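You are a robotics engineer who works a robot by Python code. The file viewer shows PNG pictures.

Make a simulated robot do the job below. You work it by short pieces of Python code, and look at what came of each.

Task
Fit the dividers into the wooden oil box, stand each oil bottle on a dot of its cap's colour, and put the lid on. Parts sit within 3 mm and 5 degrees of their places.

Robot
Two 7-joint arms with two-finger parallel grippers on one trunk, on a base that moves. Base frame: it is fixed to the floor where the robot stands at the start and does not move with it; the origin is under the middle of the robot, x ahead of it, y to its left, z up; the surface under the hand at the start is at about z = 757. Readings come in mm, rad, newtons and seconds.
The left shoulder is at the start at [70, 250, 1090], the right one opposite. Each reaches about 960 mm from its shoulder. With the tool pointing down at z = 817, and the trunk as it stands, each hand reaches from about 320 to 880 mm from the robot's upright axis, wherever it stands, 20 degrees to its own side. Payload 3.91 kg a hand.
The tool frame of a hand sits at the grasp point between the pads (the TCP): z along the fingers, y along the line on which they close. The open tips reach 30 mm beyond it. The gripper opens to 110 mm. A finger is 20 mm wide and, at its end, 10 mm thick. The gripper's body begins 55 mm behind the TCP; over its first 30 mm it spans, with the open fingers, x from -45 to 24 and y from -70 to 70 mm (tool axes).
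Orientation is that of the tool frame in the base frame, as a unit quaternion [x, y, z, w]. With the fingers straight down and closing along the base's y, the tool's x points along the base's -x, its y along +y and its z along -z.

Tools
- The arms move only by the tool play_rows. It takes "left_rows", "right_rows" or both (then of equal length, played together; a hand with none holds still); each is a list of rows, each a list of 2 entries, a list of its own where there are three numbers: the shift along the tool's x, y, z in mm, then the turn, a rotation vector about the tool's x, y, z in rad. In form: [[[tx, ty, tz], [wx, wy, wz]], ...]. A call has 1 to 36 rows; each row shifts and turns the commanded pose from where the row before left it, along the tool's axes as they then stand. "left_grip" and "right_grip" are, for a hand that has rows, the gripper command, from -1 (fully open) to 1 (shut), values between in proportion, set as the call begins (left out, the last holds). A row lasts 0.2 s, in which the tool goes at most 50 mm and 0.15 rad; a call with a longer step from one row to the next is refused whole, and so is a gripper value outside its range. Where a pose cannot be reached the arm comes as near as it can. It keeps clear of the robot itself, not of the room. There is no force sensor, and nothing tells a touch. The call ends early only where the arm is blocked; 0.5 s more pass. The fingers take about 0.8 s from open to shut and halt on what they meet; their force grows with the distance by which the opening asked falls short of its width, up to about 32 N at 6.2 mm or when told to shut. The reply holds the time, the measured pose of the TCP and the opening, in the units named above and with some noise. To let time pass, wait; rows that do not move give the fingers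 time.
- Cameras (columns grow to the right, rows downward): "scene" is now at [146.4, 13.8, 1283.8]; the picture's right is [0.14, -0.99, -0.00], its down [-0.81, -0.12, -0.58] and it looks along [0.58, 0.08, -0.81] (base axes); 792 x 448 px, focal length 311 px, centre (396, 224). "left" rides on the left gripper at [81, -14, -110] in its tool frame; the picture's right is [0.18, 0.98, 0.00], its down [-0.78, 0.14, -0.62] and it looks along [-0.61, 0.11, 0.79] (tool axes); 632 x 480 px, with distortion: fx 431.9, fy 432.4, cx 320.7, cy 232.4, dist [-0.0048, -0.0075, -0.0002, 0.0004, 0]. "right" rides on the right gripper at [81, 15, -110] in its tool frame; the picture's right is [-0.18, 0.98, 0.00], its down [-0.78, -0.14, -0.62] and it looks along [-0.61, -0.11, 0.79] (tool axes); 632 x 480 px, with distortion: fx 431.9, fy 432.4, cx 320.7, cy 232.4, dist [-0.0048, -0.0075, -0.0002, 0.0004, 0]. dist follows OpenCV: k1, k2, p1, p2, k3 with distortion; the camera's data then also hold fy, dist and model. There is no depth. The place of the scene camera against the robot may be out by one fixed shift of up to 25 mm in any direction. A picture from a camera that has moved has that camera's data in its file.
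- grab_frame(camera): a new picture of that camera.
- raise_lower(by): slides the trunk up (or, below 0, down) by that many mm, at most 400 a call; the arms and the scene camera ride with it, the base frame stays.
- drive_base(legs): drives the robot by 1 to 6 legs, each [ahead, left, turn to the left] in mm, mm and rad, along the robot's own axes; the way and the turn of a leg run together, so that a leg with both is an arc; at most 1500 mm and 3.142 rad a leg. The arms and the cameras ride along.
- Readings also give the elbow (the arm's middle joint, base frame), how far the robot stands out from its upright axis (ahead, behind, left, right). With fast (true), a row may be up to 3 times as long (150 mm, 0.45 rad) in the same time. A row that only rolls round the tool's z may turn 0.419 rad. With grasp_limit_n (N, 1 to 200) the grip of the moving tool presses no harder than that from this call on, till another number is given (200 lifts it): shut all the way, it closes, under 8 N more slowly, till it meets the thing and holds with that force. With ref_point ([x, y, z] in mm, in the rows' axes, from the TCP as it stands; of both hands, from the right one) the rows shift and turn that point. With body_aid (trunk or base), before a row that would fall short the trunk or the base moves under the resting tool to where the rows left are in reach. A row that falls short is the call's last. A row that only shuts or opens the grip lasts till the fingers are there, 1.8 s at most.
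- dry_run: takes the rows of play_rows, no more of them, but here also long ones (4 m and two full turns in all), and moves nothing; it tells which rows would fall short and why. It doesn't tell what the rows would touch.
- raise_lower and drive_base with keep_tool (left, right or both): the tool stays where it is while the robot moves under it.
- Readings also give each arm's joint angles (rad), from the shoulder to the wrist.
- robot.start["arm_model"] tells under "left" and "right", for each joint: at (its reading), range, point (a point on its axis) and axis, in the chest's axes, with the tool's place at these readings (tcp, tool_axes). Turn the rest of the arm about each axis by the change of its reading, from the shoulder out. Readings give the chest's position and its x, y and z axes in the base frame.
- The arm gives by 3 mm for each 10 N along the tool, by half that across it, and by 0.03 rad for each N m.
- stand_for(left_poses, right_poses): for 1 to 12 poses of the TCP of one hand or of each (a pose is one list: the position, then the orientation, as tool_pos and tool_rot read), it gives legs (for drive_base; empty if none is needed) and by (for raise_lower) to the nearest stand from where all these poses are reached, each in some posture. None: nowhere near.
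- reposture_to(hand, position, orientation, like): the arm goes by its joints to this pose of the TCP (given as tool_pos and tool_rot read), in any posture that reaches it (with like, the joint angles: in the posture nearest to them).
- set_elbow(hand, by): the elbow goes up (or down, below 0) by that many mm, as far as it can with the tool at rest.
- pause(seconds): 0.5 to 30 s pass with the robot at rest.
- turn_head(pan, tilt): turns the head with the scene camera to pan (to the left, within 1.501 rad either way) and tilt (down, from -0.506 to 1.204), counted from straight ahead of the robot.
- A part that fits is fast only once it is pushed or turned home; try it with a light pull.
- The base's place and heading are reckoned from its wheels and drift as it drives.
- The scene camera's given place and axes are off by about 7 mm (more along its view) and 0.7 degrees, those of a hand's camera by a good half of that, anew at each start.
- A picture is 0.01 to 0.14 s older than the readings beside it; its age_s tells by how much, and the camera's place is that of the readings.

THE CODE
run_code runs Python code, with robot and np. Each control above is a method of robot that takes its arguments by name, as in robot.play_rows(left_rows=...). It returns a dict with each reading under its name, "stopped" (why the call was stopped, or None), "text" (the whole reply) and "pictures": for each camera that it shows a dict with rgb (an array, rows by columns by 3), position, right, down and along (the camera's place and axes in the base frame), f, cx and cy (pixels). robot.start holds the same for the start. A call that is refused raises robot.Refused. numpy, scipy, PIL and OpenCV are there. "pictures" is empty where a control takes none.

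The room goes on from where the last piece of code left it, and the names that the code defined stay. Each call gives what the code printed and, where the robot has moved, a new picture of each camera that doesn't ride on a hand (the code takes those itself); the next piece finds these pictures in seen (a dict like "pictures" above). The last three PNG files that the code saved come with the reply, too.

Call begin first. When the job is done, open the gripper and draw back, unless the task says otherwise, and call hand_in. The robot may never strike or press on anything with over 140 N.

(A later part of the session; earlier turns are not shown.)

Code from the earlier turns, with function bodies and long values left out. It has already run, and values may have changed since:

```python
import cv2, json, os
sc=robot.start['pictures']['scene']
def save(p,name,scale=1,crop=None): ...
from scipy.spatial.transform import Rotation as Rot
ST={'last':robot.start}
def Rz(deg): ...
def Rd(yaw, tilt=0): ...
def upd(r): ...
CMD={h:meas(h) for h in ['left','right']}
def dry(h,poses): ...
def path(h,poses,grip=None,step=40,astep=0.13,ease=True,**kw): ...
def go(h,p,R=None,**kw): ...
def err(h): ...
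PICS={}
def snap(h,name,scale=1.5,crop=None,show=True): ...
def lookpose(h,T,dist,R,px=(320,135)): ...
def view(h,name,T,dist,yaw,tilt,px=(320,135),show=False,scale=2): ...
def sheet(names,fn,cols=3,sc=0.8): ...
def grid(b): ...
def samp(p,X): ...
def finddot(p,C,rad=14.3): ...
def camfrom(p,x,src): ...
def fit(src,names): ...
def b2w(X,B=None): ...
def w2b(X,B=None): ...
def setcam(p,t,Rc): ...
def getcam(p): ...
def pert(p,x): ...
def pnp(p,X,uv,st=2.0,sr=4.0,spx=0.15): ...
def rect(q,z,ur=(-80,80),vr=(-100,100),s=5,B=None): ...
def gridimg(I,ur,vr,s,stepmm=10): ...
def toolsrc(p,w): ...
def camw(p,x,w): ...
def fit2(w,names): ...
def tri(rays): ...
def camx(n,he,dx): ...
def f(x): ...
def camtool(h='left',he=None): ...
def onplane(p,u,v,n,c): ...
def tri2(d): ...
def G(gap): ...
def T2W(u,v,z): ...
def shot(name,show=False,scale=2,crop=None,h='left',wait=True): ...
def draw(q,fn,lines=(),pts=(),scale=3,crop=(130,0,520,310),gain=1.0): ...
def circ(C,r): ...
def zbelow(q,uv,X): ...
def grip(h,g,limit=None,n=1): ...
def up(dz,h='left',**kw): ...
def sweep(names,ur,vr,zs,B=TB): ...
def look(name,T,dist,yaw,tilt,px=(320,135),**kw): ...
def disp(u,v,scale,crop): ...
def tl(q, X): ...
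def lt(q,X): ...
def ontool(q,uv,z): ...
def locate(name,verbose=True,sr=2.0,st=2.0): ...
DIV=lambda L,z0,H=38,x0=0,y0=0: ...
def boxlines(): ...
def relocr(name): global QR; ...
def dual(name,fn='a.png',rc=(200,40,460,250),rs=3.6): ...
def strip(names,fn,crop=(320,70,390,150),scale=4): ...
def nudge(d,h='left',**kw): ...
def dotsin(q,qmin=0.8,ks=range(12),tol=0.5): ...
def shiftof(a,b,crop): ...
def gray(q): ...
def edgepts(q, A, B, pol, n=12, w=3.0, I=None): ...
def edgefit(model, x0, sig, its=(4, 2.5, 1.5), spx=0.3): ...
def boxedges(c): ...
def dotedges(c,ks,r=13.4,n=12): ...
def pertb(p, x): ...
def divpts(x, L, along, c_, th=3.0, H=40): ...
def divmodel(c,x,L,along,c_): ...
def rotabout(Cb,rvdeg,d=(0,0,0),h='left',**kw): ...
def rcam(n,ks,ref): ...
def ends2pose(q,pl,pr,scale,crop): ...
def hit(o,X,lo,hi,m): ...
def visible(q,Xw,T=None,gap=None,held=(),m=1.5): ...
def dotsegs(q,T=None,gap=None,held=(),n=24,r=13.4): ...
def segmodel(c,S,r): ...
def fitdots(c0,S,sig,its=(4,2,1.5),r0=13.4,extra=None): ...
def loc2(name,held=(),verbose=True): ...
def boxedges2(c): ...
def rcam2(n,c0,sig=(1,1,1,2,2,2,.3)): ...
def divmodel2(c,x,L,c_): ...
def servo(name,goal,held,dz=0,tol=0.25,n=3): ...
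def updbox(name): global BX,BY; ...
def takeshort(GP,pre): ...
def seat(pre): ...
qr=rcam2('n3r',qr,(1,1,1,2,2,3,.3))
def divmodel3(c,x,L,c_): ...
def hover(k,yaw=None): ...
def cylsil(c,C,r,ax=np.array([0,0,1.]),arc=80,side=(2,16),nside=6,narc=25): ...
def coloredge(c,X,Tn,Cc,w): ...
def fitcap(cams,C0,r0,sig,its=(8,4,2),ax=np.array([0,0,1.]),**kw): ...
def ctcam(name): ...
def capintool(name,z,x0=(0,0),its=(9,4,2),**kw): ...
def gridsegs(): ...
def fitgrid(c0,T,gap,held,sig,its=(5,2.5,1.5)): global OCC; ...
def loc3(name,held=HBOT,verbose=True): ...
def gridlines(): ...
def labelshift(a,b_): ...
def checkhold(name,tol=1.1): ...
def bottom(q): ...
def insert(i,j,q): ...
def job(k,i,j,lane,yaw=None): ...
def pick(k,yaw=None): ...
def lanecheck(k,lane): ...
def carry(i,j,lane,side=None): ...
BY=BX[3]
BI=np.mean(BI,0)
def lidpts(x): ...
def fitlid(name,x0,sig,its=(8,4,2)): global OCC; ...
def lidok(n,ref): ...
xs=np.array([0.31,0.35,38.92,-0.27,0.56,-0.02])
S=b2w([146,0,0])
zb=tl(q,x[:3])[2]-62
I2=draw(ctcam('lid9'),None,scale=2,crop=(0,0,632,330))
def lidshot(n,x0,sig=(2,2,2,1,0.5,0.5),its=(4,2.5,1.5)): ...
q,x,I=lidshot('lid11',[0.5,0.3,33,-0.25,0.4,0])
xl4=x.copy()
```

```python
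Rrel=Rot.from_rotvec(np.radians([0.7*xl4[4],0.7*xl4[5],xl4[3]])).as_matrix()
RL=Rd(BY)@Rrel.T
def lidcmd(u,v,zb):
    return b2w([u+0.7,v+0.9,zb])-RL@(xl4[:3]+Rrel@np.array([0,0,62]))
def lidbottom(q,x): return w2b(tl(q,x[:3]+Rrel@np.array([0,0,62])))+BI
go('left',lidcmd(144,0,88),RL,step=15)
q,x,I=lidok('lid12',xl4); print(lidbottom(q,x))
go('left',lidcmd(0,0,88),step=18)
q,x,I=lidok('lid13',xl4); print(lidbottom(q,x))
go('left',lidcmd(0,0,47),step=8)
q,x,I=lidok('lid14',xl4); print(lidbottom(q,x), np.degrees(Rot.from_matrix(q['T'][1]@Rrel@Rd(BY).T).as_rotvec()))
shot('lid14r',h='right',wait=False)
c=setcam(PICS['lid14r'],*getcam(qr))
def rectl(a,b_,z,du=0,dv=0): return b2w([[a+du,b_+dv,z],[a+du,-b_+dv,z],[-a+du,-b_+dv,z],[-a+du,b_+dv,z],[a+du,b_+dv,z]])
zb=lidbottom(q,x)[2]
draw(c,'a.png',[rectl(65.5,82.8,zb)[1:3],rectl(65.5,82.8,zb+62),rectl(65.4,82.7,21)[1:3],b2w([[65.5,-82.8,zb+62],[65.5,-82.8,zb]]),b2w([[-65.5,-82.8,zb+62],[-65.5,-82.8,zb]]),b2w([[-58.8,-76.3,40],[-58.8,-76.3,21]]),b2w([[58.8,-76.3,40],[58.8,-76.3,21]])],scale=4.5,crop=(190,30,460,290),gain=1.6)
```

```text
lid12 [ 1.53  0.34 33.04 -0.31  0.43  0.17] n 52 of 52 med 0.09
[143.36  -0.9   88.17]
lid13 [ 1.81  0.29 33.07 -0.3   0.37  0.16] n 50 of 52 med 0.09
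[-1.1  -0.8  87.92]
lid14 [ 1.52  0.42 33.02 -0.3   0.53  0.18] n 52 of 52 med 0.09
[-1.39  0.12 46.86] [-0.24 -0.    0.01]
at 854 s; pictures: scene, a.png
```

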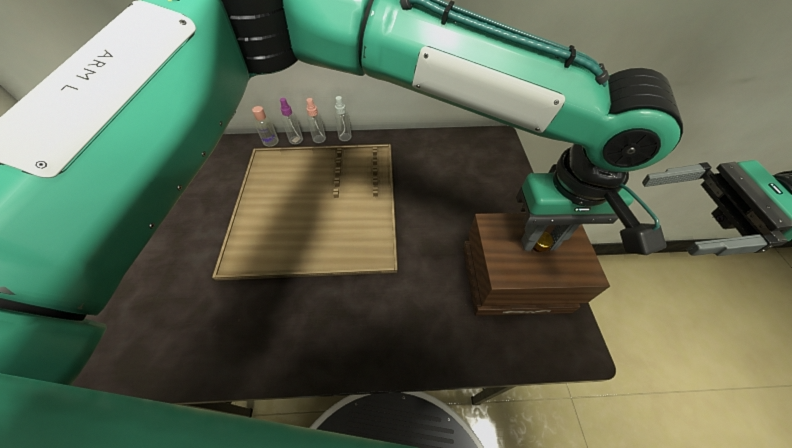

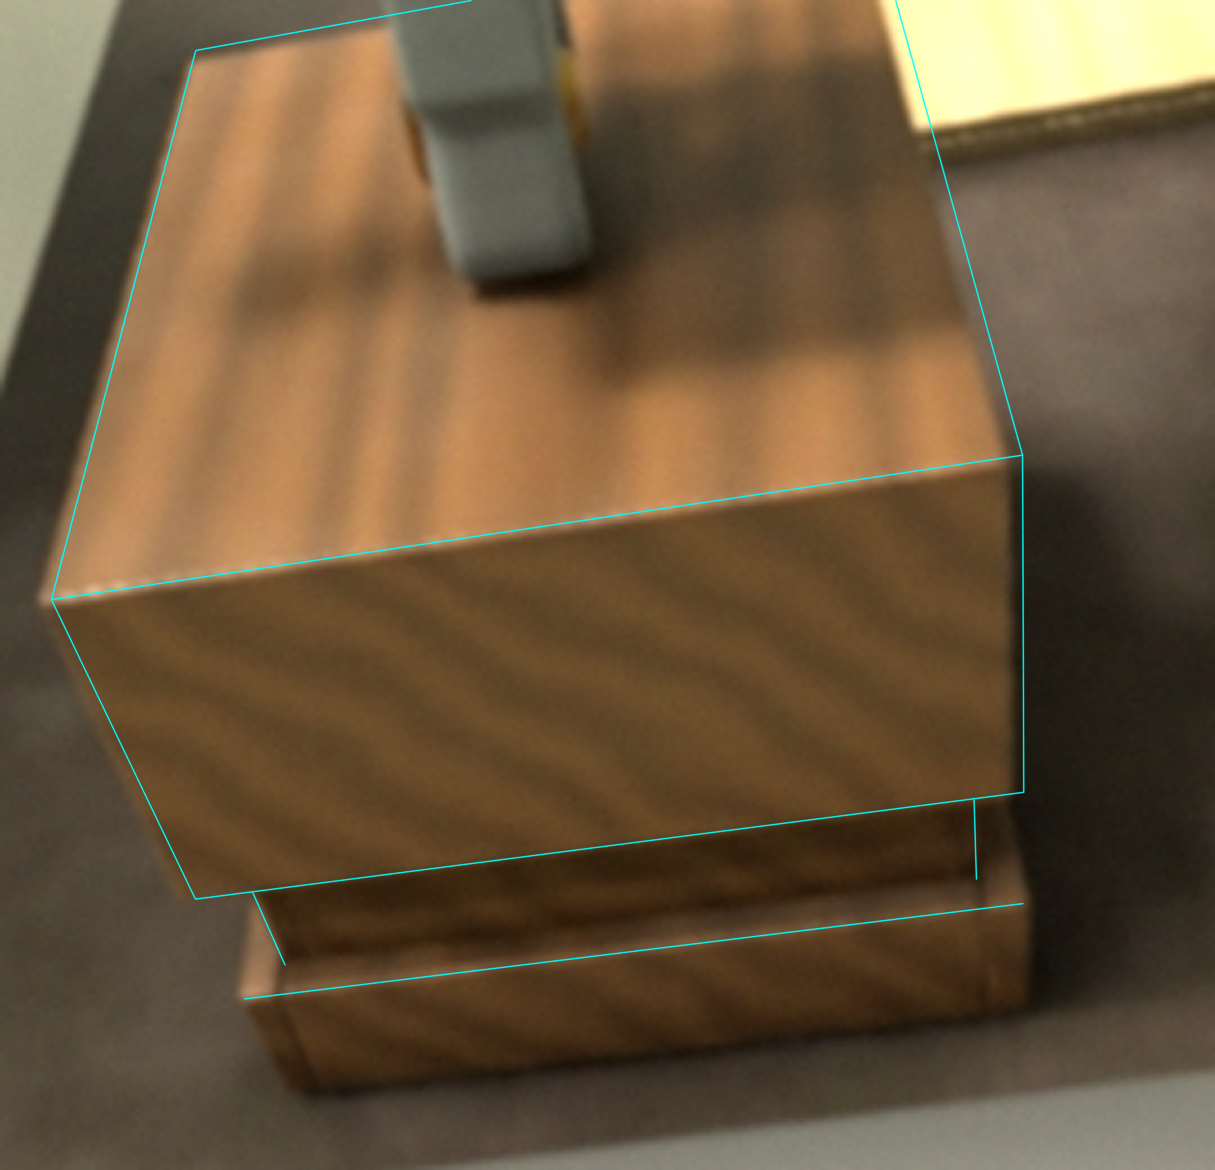

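```python
def lidview(n,zb,fn='a.png'):
    shot(n,h='right',wait=False); c=setcam(PICS[n],*getcam(qr))
    return draw(c,fn,[rectl(65.5,82.8,zb)[1:3],rectl(65.5,82.8,zb+62),rectl(65.4,82.7,21)[1:3],b2w([[65.5,-82.8,zb+62],[65.5,-82.8,zb]]),b2w([[-65.5,-82.8,zb+62],[-65.5,-82.8,zb]])],scale=3.6,crop=(190,30,460,290),gain=1.6)
nudge([1.9,0.1,-4],step=2)
q,x,I=lidok('lid15',xl4); b_=lidbottom(q,x); print(b_); lidview('lid15r',b_[2],'b.png')
nudge([0,0,-6.5],step=1.5)
q,x,I=lidshot('lid16',xl4); b_=lidbottom(q,x); print(b_,q['T'][0]-CMD['left'][0]); _=lidview('lid16r',b_[2])
```

```text
lid15 [ 1.53  0.39 33.04 -0.29  0.5   0.2 ] n 52 of 52 med 0.09
[ 0.77 -0.38 41.74]
lid16 [ 1.8   0.31 33.05 -0.31  0.4   0.17] n 52 of 52 med 0.08
[ 1.14 -0.48 37.04] [-0.39 -1.22  0.55]
at 858 s; pictures: scene, b.png, a.png
```

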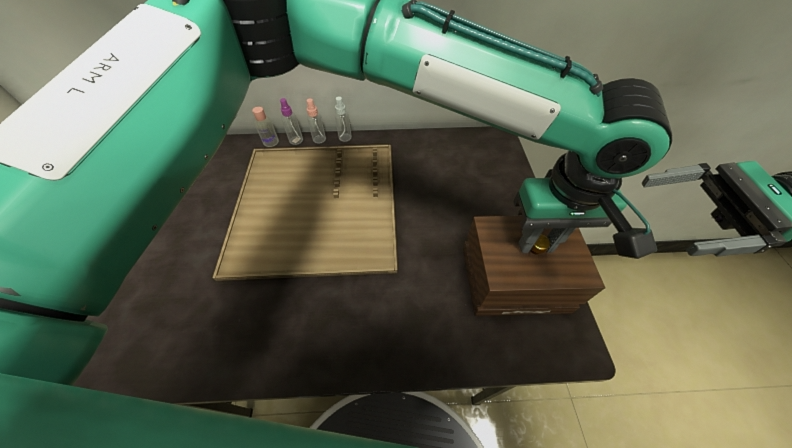

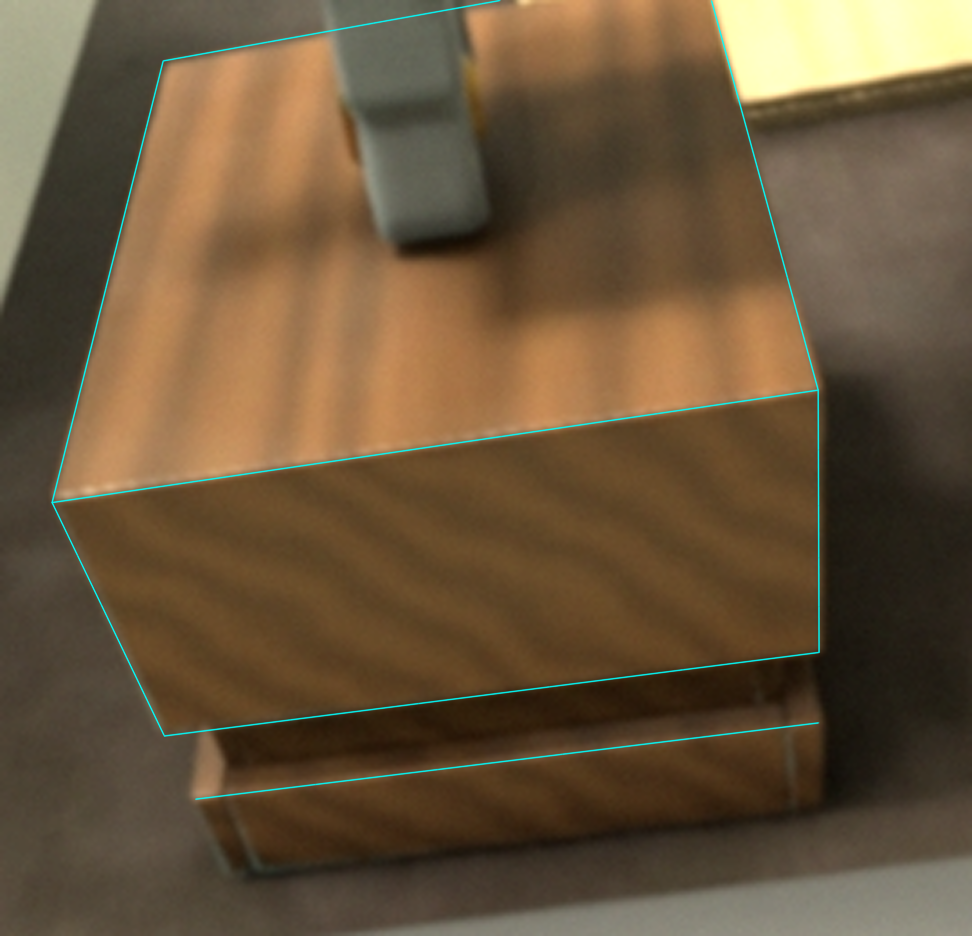

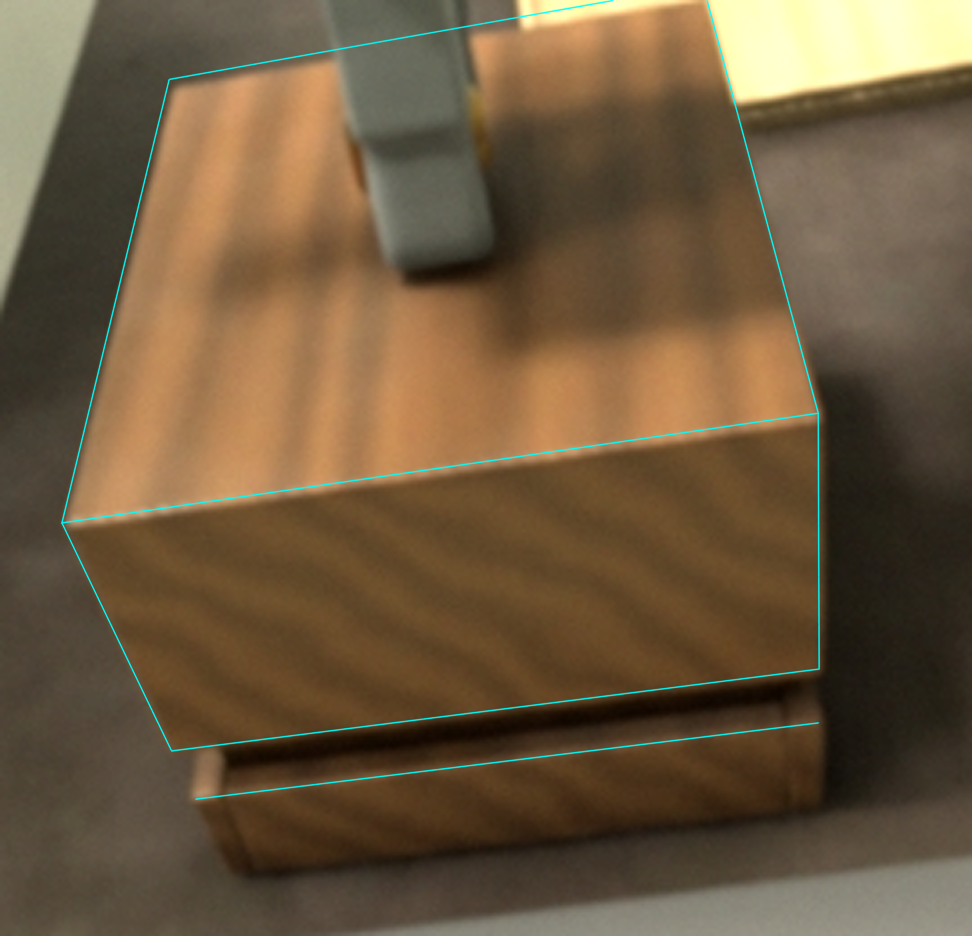

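```python
nudge([-0.3,0.3,-9],step=2)
q,x,I=lidshot('lid17',xl4); print(lidbottom(q,x),q['T'][0]-CMD['left'][0])
if q['T'][0][2]-CMD['left'][0][2]<2:
    for n,dz in enumerate([-5,-2.5,-2.5]):
        nudge([0,0,dz],step=1.5)
        q,x,I=lidshot('lid18_%d'%n,x); b_=lidbottom(q,x); print(b_,q['T'][0]-CMD['left'][0],err('left')[0])
_=lidview('lid18r',21)
```

```text
lid17 [ 1.52  0.4  33.02 -0.3   0.52  0.17] n 52 of 52 med 0.08
[ 1.33 -0.09 27.93] [-0.26 -1.16  0.41]
lid18_0 [ 1.51  0.45 33.01 -0.29  0.57  0.18] n 52 of 52 med 0.10
[ 0.92 -0.15 23.22] [-0.61 -1.35  0.69] [-0.66 -2.42  2.03]
lid18_1 [ 1.78  0.39 33.02 -0.3   0.53  0.15] n 52 of 52 med 0.08
[ 0.72 -0.27 22.18] [-0.63 -1.4   2.17] [-0.66 -2.52  4.23]
lid18_2 [ 1.78  0.39 33.02 -0.29  0.52  0.16] n 51 of 51 med 0.09
[ 0.71 -0.28 21.35] [-0.62 -1.4   3.83] [-0.66 -2.52  6.73]
at 864 s; pictures: scene, a.png
```

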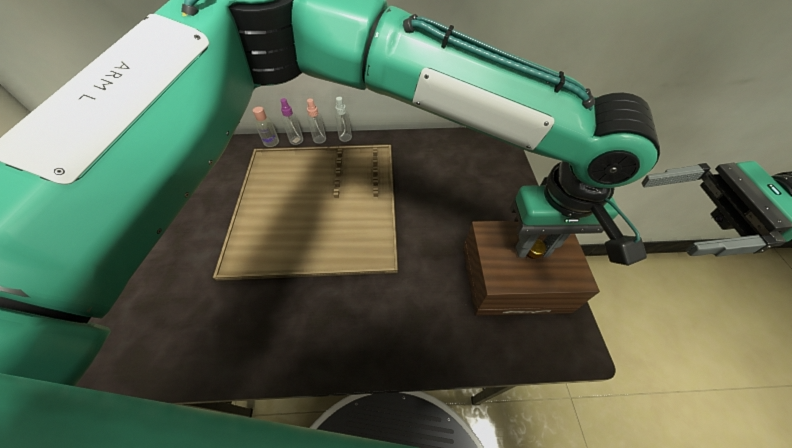

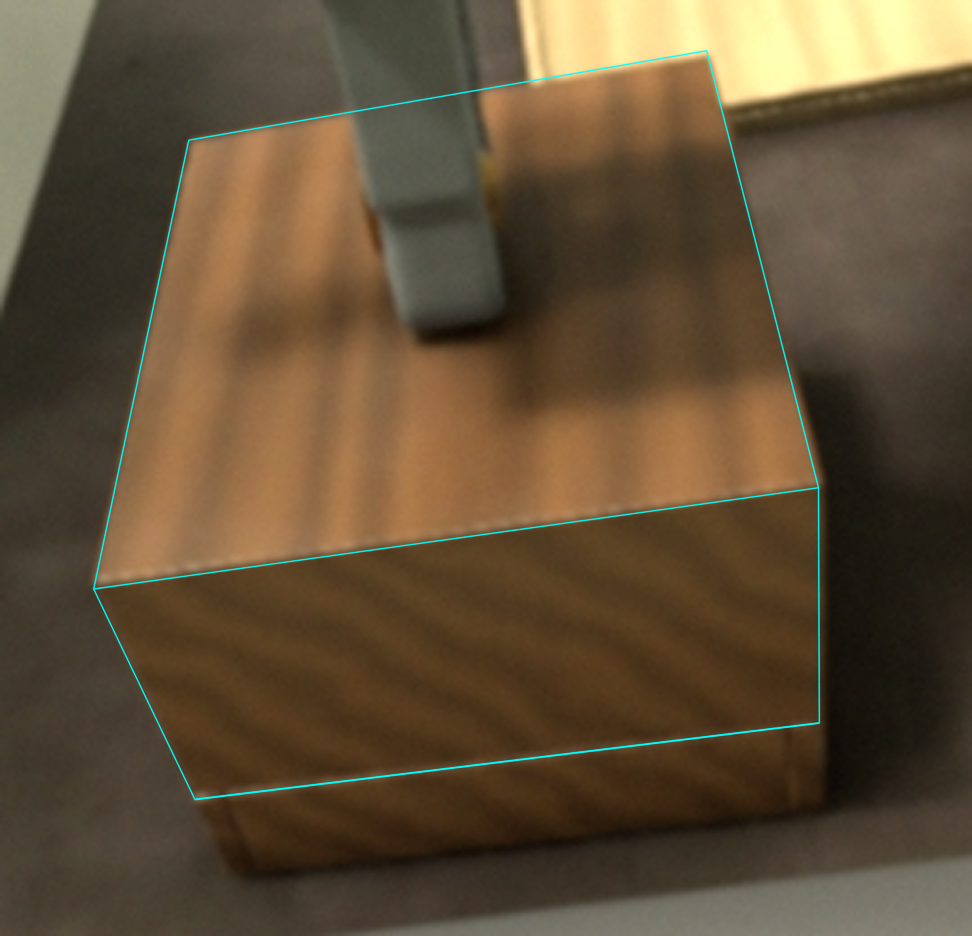

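```python
nudge([0,0,4.5],step=2); print(grip('left',G(60)))
up(40,step=10); up(50,grip=-1)
shot('fin_r',h='right'); draw(PICS['fin_r'],'c.png',scale=3.6,crop=(190,30,460,290),gain=1.6)
q=look('fin0',b2w([0,0,40]),330,-79,-15,px=(325,140))
if q: draw(q,'a.png',scale=3.6,crop=(170,0,480,290),gain=1.5)
q=look('fin1',b2w([0,0,40]),330,-20,-8,px=(325,140))
if q: draw(q,'b.png',scale=3.6,crop=(170,0,480,290),gain=1.5)
```

```text
60.2
at 876 s; pictures: scene, c.png, a.png, b.png
```

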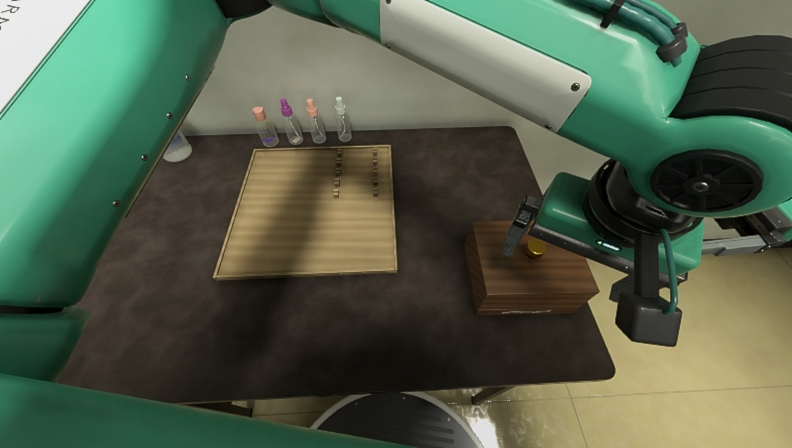

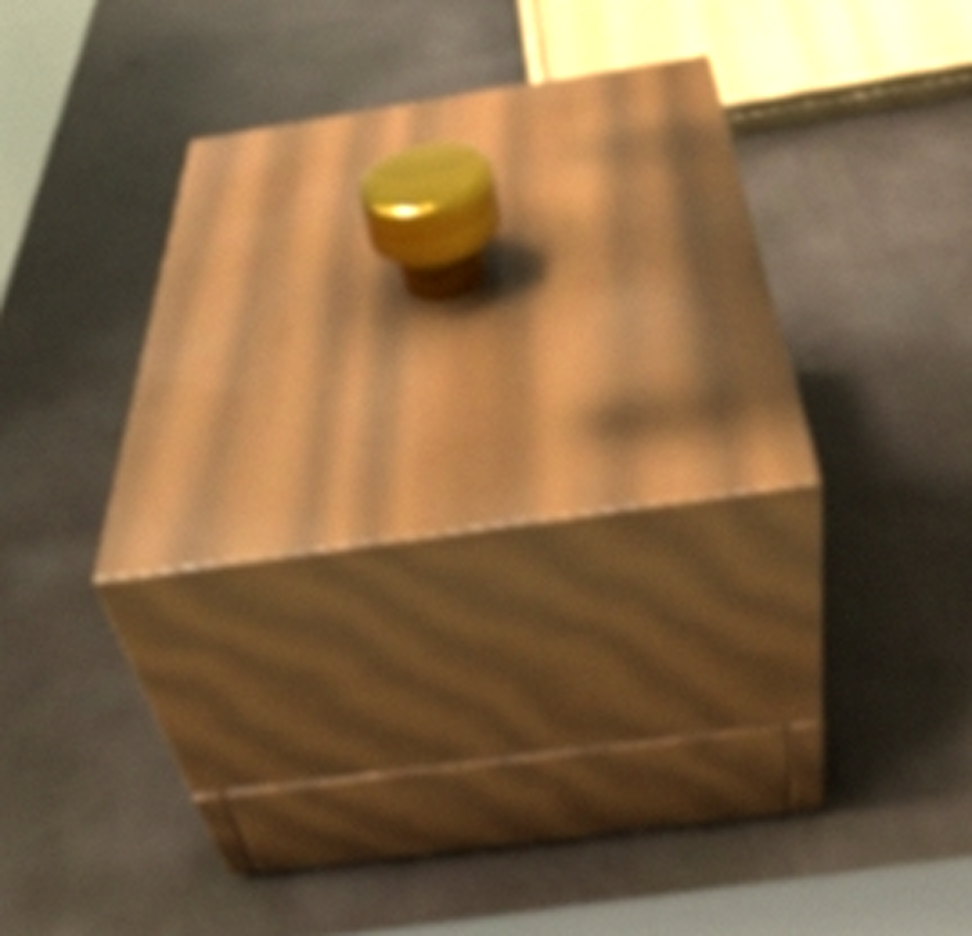

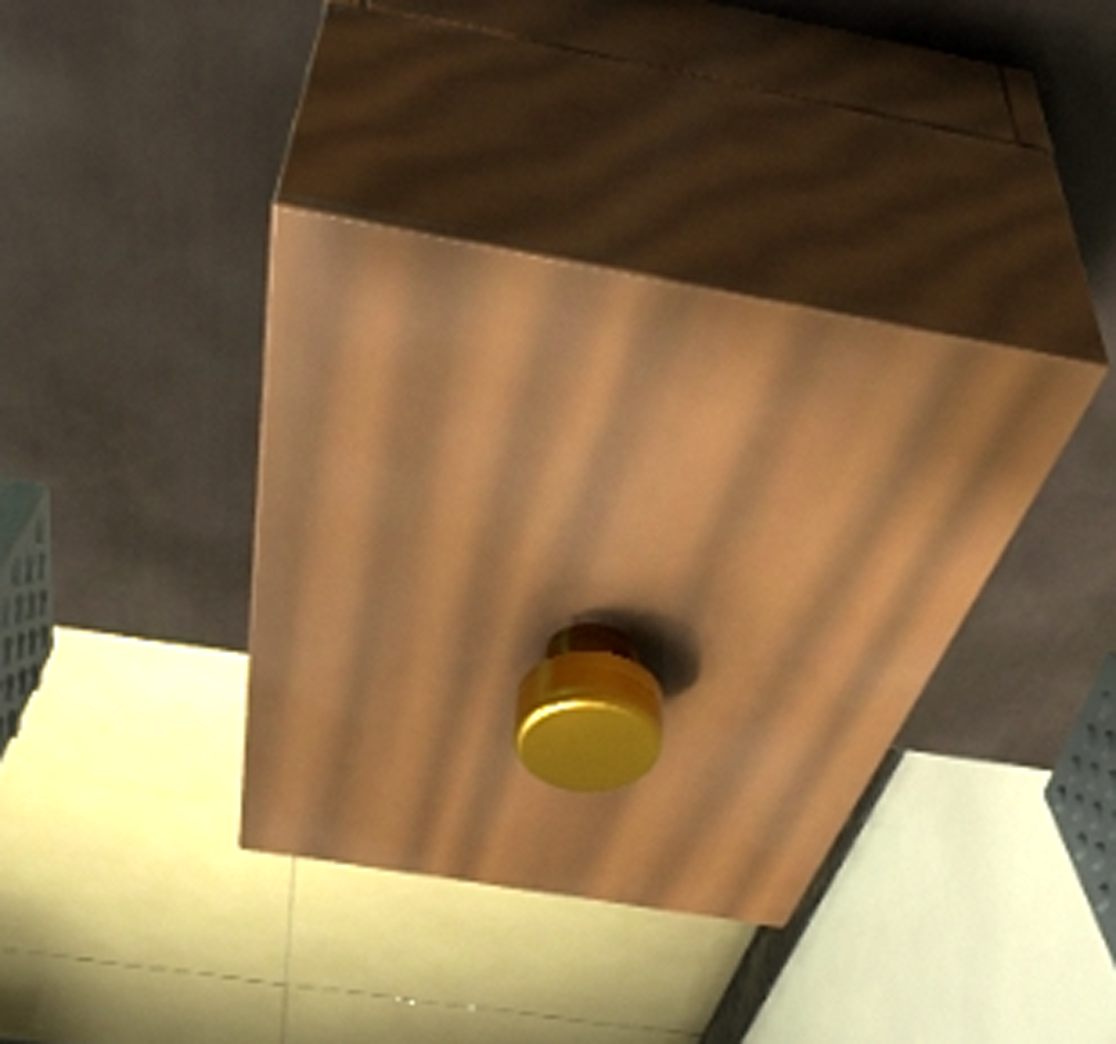

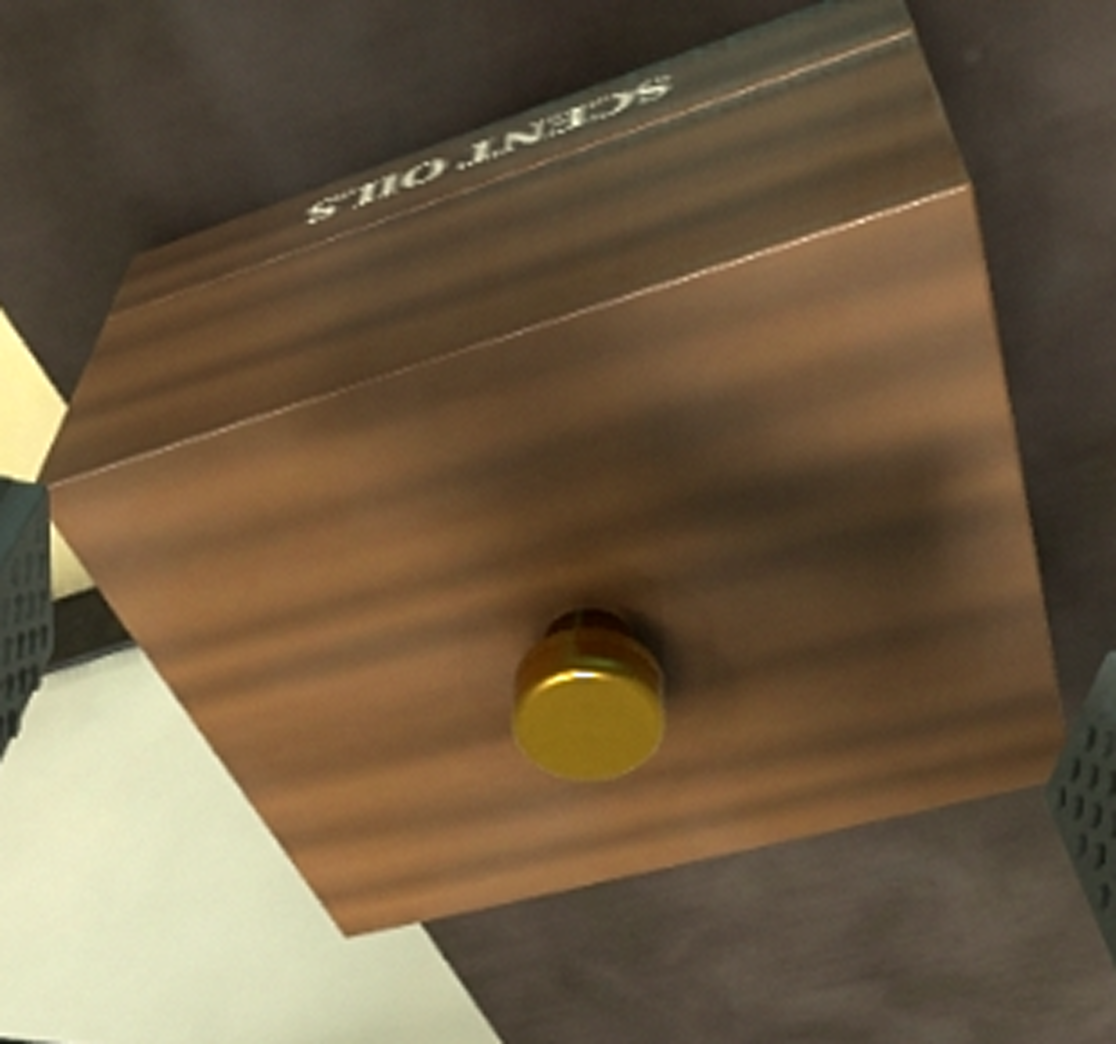

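```python
path('left',[(CMD['left'][0]+[30,40,50],Rd(0)),((500,250,1100),Rd(0))],grip=-1)
go('right',CMD['right'][0]+[-10,-90,70])
upd(robot.pause(seconds=1.0))
p=snap('scene','end',show=False)
save(np.vstack([cv2.resize(a[70:330,80:620],None,fx=2,fy=2,interpolation=cv2.INTER_CUBIC) for a in (sc['rgb'],p['rgb'])]),'a.png')
print(ST['last']['left_finger_gap'],ST['last']['right_finger_gap'],ST['last']['left_tool_pos'],ST['last']['right_tool_pos'])
```

```text
109.7 109.8 [498.9, 250.0, 1099.3] [463.6, -456.3, 1002.5]
at 882 s; pictures: scene, a.png
```

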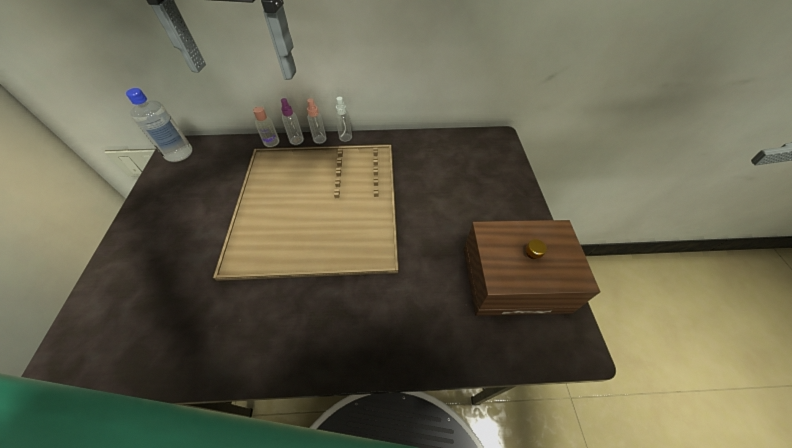

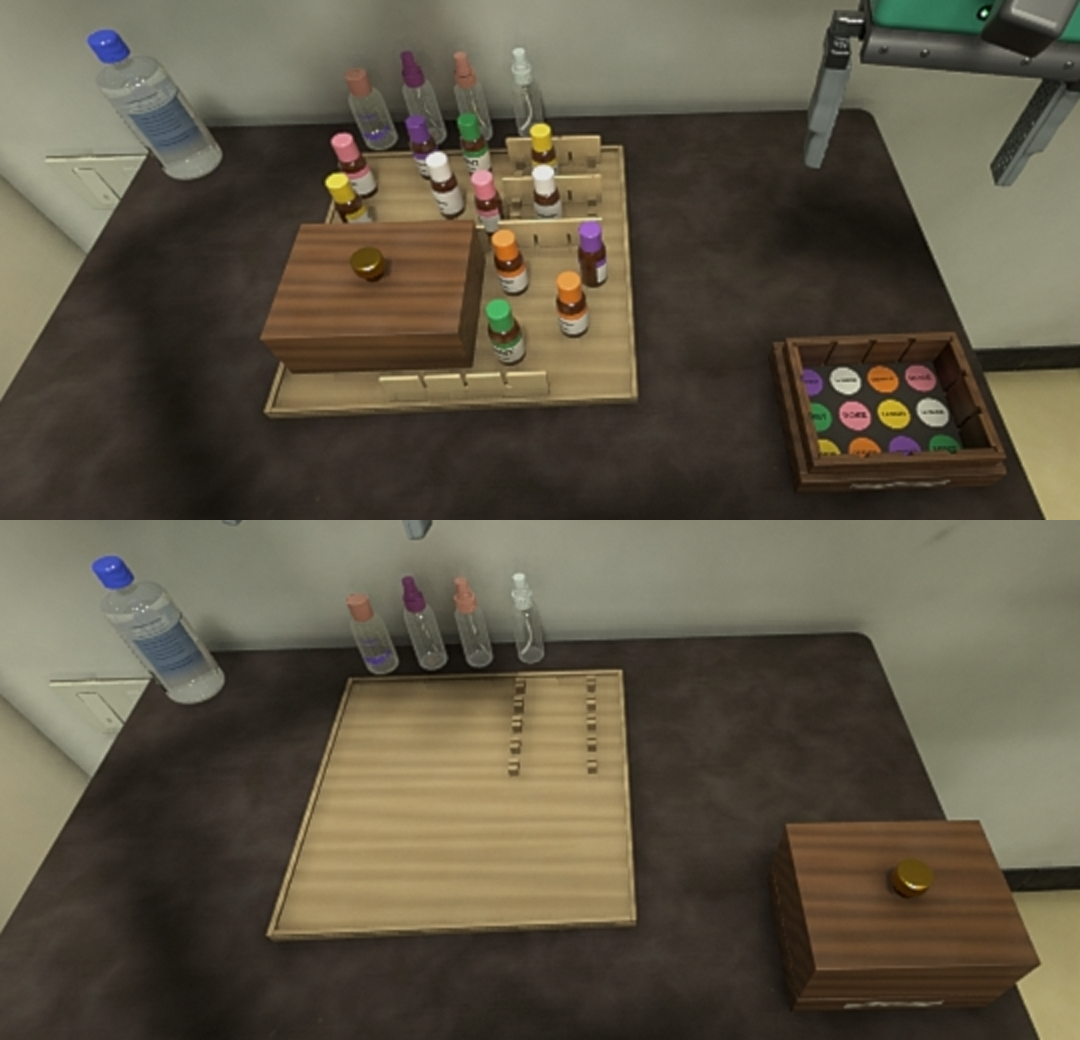

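Request:
hand_in()

```text
Handed in.
```

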